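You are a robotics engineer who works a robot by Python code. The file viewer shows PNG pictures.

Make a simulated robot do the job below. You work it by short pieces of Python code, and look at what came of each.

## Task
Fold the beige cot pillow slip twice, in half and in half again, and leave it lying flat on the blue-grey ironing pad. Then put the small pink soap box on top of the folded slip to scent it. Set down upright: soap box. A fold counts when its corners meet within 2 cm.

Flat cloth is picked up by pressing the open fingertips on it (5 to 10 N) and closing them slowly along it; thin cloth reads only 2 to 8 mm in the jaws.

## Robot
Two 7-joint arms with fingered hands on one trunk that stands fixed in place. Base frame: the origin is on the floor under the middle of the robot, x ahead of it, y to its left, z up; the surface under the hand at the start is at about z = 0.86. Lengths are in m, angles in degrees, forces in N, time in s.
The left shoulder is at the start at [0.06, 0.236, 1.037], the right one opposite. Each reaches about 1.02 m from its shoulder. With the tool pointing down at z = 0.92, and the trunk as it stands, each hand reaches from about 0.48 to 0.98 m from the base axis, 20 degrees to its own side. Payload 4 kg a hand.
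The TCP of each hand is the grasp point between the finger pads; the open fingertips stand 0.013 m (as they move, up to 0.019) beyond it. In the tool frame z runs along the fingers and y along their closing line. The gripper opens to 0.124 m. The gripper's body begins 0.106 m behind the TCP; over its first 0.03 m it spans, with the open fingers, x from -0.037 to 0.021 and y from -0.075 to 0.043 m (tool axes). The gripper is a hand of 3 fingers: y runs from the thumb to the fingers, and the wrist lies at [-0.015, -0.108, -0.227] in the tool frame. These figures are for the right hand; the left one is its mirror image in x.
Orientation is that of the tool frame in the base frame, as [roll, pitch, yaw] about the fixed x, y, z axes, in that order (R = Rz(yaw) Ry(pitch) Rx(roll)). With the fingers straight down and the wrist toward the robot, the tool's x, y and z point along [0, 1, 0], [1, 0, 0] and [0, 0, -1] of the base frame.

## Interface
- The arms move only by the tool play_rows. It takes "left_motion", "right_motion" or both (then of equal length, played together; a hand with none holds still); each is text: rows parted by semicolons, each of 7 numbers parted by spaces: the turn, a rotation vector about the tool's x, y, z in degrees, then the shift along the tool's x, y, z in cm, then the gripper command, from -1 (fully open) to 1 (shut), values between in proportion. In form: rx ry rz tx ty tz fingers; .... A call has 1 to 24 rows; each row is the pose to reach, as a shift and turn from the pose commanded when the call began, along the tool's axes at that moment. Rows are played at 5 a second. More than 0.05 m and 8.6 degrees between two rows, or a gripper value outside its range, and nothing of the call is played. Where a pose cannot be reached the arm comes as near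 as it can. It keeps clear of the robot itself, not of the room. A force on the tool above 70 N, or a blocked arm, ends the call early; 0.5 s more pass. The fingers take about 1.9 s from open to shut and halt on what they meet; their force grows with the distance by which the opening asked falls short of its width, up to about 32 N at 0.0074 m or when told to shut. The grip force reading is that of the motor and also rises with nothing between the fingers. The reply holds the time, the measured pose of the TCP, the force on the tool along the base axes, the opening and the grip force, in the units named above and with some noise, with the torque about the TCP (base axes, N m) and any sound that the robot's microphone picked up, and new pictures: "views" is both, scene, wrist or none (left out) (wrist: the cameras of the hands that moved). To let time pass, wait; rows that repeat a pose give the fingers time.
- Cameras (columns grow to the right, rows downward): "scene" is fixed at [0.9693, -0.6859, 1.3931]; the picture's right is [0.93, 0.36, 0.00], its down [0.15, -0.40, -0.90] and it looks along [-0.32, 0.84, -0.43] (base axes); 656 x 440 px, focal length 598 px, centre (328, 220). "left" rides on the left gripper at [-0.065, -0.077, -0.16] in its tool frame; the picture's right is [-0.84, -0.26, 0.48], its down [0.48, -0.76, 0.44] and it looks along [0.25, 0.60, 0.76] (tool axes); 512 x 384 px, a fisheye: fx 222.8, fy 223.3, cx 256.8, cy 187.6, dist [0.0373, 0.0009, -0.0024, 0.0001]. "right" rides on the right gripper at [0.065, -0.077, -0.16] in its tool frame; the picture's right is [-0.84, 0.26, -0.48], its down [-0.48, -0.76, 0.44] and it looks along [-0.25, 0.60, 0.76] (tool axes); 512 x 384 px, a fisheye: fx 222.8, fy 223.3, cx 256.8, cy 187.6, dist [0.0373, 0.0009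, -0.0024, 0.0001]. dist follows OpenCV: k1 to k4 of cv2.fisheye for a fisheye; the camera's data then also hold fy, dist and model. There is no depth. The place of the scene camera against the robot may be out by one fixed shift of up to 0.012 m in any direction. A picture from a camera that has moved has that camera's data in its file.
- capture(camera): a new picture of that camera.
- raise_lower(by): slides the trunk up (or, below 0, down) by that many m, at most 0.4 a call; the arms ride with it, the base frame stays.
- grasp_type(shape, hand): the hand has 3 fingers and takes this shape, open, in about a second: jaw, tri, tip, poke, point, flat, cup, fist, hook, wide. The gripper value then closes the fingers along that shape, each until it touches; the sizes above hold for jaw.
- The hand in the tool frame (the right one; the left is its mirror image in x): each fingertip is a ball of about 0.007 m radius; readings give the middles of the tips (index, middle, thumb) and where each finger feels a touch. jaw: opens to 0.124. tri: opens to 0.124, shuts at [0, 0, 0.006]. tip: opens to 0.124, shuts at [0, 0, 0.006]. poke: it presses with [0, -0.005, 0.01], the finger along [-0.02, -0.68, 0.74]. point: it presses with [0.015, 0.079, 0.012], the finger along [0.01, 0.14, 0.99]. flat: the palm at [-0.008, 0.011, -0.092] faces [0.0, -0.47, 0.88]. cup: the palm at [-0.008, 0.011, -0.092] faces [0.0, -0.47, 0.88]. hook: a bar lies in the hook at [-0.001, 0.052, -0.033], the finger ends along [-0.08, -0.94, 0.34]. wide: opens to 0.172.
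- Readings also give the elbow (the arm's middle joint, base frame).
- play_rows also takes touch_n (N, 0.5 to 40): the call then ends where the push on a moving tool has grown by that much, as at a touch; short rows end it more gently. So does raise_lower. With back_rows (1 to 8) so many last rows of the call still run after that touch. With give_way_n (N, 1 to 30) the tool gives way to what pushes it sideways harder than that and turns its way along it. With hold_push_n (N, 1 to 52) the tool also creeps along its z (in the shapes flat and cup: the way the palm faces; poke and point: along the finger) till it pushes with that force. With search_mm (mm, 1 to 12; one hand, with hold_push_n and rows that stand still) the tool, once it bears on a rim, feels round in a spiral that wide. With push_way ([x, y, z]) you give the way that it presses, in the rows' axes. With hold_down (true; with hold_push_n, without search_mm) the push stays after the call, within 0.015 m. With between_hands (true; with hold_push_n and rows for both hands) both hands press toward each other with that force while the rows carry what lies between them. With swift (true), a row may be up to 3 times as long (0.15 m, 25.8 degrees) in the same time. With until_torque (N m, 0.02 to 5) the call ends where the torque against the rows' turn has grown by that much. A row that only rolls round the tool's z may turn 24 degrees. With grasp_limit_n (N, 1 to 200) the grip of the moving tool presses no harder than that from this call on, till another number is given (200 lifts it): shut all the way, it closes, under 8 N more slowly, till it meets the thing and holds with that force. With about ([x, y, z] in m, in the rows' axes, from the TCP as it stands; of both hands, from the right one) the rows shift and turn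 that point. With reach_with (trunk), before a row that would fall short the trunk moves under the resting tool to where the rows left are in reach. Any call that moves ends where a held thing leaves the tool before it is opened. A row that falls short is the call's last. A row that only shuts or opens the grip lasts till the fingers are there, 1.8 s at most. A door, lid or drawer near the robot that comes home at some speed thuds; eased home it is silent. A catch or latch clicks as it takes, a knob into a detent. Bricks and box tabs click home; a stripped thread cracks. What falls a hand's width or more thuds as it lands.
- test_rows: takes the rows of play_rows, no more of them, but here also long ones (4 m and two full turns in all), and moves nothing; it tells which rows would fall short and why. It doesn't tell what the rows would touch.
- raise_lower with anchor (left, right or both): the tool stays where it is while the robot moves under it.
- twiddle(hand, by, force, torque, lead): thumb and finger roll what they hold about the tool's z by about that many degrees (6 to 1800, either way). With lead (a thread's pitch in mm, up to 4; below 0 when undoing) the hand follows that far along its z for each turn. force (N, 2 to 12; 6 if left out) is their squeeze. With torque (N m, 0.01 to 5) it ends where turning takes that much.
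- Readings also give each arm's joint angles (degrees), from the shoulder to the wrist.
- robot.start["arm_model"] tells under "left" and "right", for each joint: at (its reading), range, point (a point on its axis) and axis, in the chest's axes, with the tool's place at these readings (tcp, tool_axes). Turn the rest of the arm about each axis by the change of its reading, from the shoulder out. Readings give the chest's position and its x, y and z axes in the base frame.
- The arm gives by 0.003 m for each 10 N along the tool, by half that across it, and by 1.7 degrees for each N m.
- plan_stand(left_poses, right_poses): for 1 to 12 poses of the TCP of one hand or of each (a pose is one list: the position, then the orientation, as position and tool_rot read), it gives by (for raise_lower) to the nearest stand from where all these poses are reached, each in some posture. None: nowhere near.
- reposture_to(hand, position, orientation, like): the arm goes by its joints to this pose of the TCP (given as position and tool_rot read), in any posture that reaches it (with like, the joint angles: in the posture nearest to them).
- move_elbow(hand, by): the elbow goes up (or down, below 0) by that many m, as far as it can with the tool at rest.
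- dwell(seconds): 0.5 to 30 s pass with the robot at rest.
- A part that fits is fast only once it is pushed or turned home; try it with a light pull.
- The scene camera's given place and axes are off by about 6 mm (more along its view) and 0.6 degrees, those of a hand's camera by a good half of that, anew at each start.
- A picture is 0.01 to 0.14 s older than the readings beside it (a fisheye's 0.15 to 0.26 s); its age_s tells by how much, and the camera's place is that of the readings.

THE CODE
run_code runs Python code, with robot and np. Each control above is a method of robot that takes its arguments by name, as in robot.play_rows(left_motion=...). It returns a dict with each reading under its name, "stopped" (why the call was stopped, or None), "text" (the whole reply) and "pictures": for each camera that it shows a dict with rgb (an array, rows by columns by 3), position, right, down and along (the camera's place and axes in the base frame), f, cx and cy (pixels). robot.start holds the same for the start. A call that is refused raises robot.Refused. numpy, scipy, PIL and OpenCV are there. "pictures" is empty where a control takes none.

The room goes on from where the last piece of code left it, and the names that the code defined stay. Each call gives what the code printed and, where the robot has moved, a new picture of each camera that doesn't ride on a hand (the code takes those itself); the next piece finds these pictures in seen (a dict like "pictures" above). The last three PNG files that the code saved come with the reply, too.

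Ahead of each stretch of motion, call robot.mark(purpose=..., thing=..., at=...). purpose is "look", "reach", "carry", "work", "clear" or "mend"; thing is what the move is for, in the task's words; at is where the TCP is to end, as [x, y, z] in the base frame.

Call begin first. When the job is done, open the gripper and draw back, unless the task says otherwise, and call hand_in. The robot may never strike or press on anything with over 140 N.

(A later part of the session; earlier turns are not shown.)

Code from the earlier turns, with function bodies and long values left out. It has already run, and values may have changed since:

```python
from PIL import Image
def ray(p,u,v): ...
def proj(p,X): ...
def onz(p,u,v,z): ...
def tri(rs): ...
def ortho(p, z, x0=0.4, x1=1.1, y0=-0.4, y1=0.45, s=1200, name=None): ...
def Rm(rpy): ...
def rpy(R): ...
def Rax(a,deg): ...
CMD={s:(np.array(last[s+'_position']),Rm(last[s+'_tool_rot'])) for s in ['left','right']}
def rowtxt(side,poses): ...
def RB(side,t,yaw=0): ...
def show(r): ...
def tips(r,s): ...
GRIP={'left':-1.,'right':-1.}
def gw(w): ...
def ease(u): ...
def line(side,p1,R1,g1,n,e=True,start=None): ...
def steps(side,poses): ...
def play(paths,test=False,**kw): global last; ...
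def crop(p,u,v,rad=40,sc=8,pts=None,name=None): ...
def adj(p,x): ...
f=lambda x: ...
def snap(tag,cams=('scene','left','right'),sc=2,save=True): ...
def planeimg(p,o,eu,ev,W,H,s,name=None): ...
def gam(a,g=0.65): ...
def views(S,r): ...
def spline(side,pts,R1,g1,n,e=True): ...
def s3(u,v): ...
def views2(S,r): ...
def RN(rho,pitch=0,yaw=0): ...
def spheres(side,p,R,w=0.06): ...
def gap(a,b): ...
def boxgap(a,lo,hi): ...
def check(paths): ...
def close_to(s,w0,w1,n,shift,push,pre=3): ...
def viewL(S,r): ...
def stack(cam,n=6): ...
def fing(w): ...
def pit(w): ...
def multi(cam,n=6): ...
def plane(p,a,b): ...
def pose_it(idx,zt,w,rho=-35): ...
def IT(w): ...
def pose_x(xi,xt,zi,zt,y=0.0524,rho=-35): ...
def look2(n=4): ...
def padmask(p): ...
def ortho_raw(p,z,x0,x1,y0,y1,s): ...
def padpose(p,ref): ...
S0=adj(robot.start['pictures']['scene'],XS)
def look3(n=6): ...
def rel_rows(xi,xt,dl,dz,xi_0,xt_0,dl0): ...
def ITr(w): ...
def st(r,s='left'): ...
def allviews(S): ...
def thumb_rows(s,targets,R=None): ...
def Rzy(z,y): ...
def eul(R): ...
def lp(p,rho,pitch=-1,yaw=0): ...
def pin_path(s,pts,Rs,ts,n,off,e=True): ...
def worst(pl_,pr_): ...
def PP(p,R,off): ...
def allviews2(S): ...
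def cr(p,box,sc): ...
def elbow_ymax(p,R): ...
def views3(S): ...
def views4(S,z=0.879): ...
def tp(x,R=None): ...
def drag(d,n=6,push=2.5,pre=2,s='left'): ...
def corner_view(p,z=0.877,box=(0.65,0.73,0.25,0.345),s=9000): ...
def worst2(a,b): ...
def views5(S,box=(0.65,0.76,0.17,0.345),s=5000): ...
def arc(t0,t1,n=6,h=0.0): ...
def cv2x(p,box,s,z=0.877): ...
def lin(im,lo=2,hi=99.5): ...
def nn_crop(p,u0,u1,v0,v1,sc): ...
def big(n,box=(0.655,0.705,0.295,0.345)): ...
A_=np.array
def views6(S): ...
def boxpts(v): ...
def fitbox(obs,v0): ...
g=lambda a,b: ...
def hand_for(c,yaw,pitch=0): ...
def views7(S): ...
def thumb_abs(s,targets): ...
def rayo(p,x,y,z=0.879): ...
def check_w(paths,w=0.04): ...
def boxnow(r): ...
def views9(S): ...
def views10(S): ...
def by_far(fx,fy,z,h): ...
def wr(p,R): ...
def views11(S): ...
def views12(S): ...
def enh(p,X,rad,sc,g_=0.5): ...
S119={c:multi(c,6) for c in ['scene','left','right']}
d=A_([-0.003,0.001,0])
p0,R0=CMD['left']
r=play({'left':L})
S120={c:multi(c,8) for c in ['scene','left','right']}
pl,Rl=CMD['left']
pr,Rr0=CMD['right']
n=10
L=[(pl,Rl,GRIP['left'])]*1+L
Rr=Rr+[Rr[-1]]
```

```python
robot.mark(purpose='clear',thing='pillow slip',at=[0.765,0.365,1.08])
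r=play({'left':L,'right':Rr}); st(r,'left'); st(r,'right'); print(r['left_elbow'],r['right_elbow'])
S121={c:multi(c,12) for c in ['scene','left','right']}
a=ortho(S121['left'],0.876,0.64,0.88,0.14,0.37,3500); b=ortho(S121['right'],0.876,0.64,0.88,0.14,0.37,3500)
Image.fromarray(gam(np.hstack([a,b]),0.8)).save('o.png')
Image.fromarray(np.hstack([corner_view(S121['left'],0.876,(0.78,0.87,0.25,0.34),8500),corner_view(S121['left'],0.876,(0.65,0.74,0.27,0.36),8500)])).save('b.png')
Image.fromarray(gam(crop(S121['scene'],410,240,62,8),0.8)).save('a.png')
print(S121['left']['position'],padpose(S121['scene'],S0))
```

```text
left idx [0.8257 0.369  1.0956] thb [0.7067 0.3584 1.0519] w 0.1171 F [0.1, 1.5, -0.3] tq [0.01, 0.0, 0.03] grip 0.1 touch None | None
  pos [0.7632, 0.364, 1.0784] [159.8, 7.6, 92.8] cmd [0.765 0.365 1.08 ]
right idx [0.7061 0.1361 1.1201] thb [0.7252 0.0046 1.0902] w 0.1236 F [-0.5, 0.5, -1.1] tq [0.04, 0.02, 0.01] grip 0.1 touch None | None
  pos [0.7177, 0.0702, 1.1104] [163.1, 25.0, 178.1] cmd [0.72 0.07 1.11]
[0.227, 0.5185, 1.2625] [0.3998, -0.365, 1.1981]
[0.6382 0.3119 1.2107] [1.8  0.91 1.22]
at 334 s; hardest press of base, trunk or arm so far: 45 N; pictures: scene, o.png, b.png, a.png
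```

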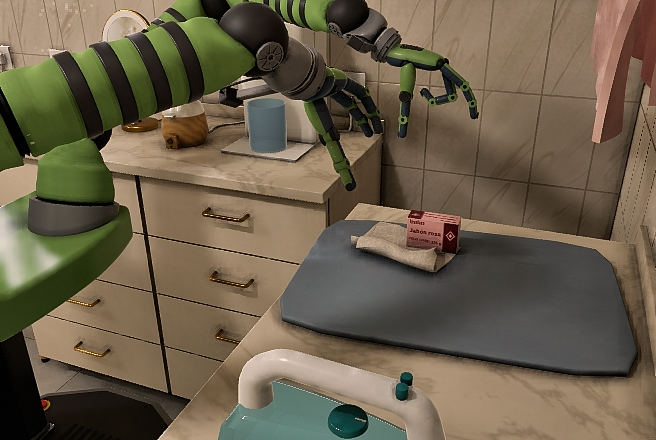

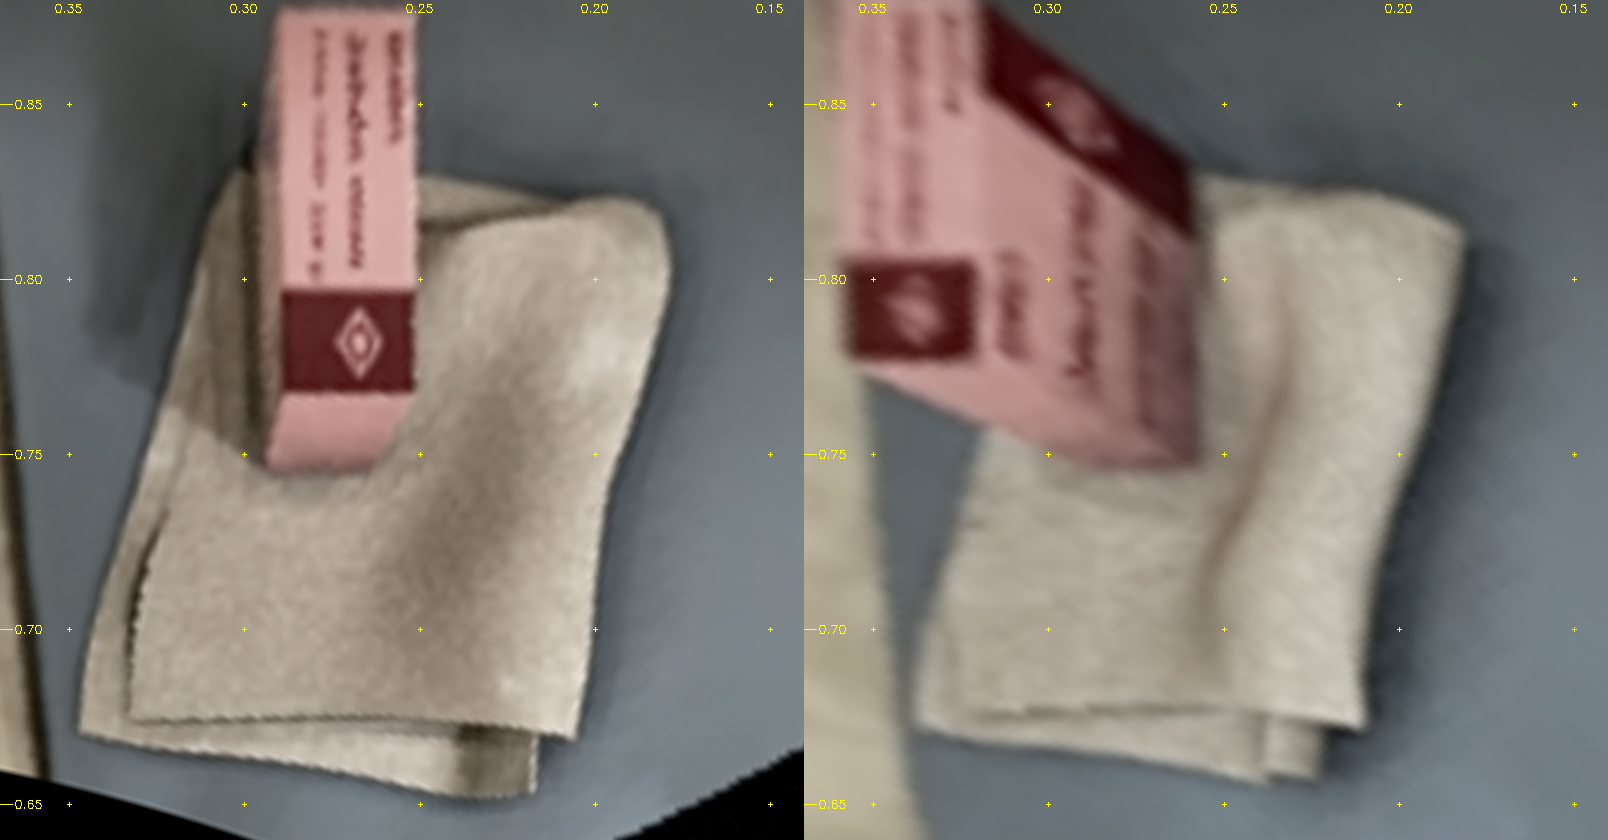

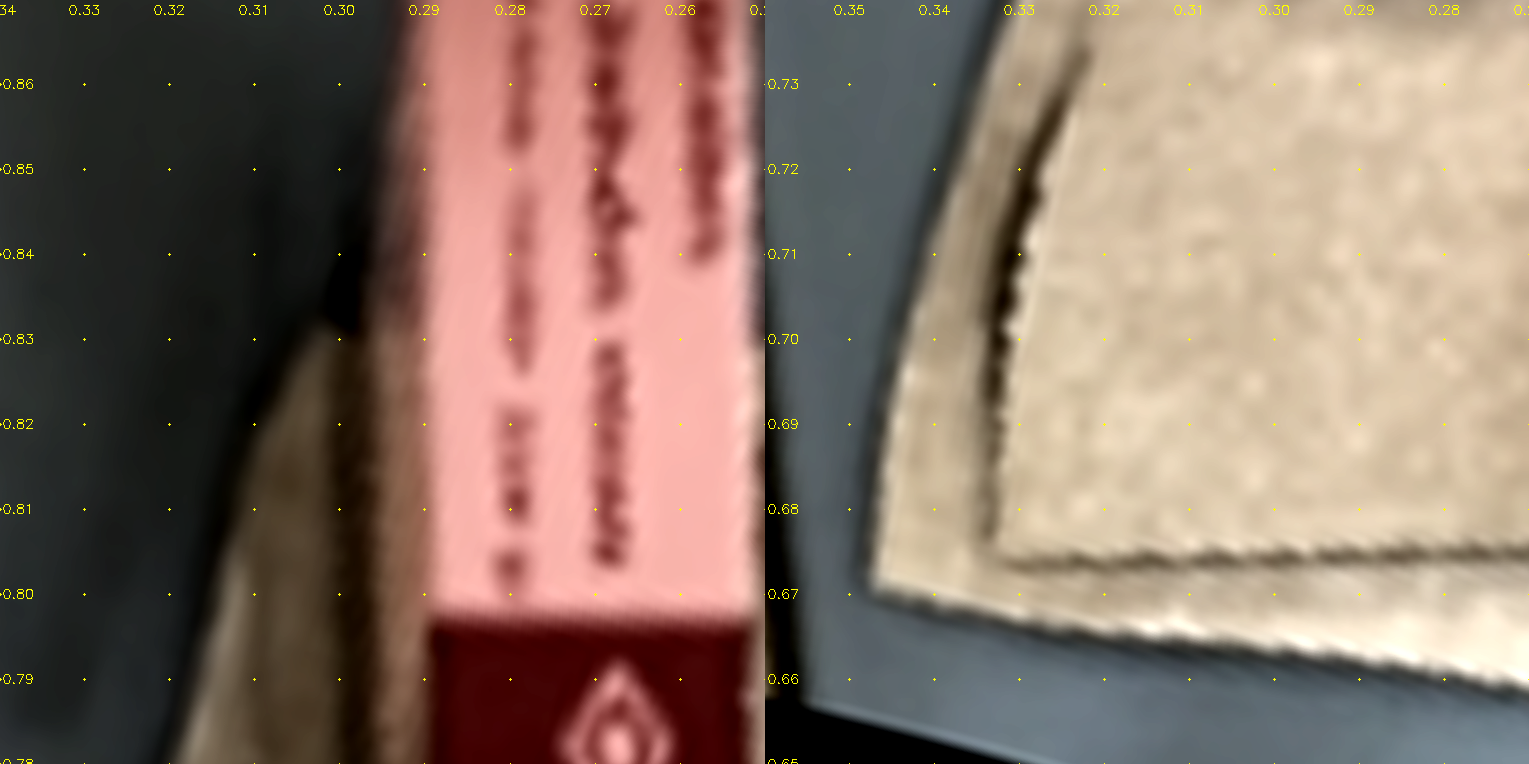

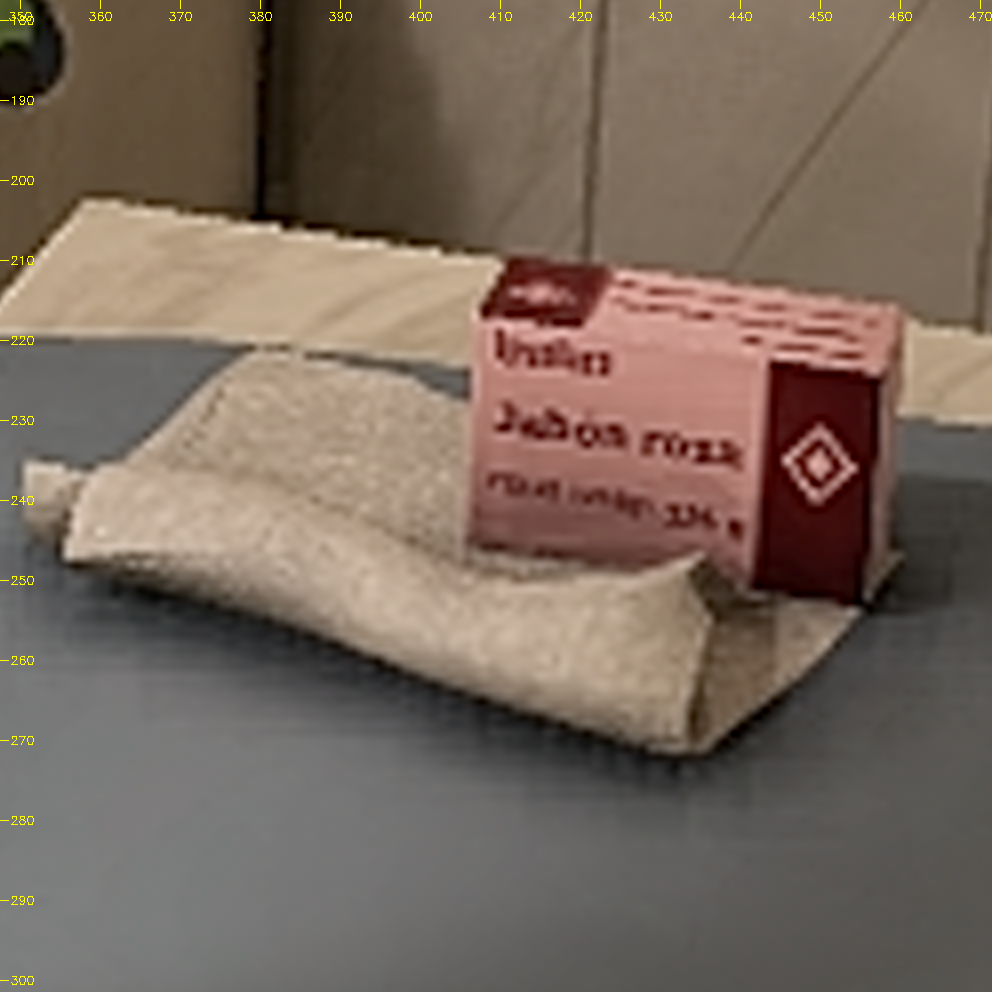

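```python
S=S121
v0=A_([0.790,0.276,0.904,0,0,1.])
B_=boxpts(v0)
for k in B_: print(k,[proj(S[c],B_[k][None])[0].round(1) for c in ['scene','left','right']])
P=A_(list(B_.values()))
uvl=proj(S['left'],v0[None,:3])[0]; uvr=proj(S['right'],v0[None,:3])[0]
Image.fromarray(np.hstack([crop(S['left'],int(uvl[0]),int(uvl[1]),45,9,P),crop(S['right'],int(uvr[0]),int(uvr[1]),45,9,P)])).save('b.png')
Image.fromarray(crop(S['scene'],433,232,35,13,P)).save('a.png')
Image.fromarray(np.hstack([S0['rgb'],S['scene']['rgb']])).save('o.png')
print('far crest',tri([ray(S['scene'],435,246.7),rayo(S['left'],0.816,0.232,0.876)]))
print('far crest2',tri([ray(S['scene'],436.3,255),rayo(S['left'],0.823,0.195,0.876)]))
print('near crest',tri([ray(S['scene'],361,235.7),rayo(S120['left'],0.681,0.221,0.877)]))
```

```text
(-1, -1, -1) [array([407. , 246.1]), array([388.4, 303. ]), array([174.7, 202. ])]
(-1, -1, 1) [array([408.8, 216.1]), array([389.9, 286.6]), array([194.9, 191.4])]
(-1, 1, -1) [array([410.9, 238.9]), array([369.1, 310.6]), array([179.4, 192.5])]
(-1, 1, 1) [array([412.6, 209.4]), array([367.4, 295.7]), array([199.1, 181.6])]
(1, -1, -1) [array([455.8, 254. ]), array([368.1, 256.5]), array([202.3, 227.6])]
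(1, -1, 1) [array([458.8, 223.3]), array([365.2, 235.5]), array([222.9, 219.6])]
(1, 1, -1) [array([458.6, 246.4]), array([351.4, 263.1]), array([205.5, 217.8])]
(1, 1, 1) [array([461.5, 216.3]), array([346.4, 243.1]), array([225.5, 209.4])]
far crest (array([0.80305194, 0.23626943, 0.89618739]), [np.float64(0.0021035827302646397), np.float64(0.0021035827302648604)])
far crest2 (array([0.81059402, 0.20260825, 0.89795319]), [np.float64(0.0002675315204019417), np.float64(0.0002675315204018725)])
near crest (array([0.6700554 , 0.2265519 , 0.89758869]), [np.float64(0.0003217217809687901), np.float64(0.00032172178096876906)])
at 334 s; hardest press of base, trunk or arm so far: 45 N; pictures: b.png, a.png, o.png
```

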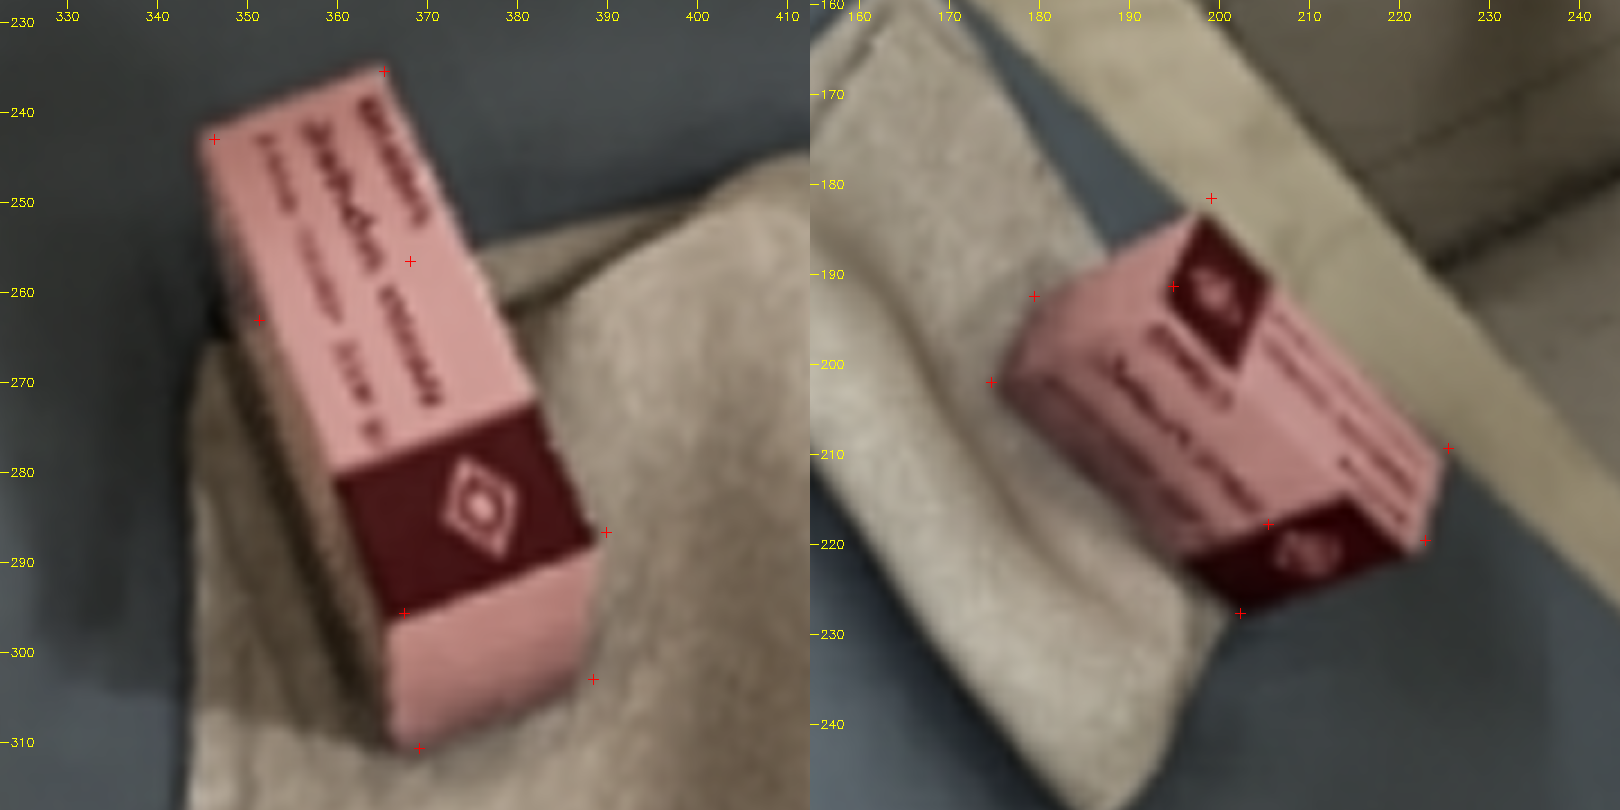

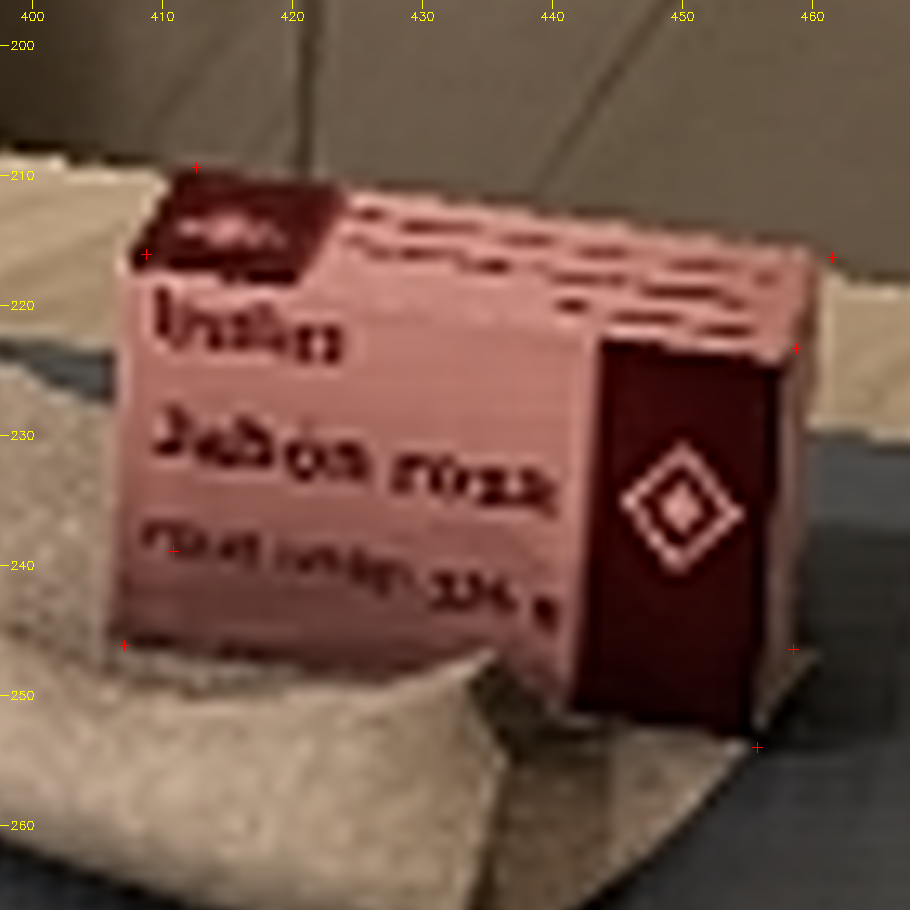

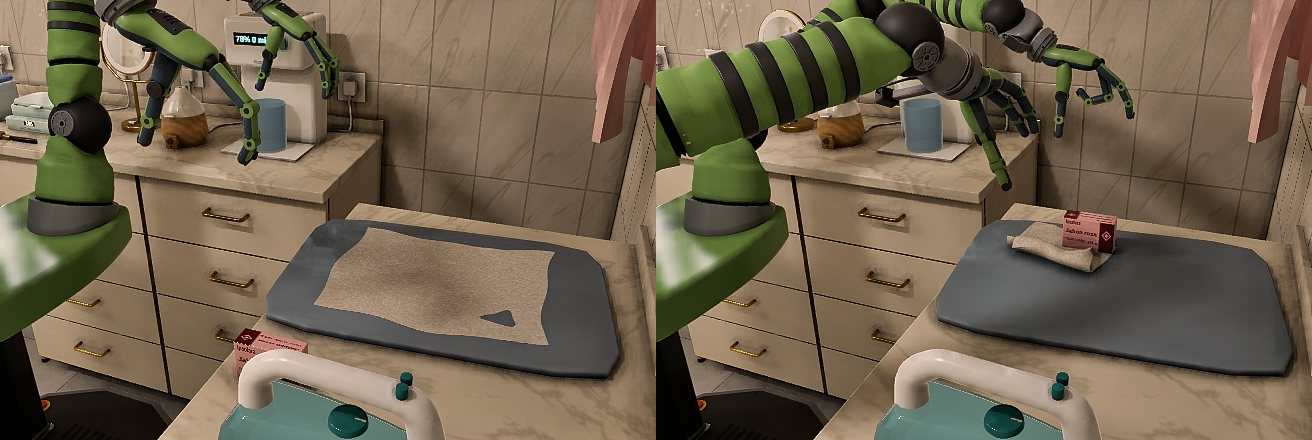

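Request:
hand_in()

```text
Handed in.
```

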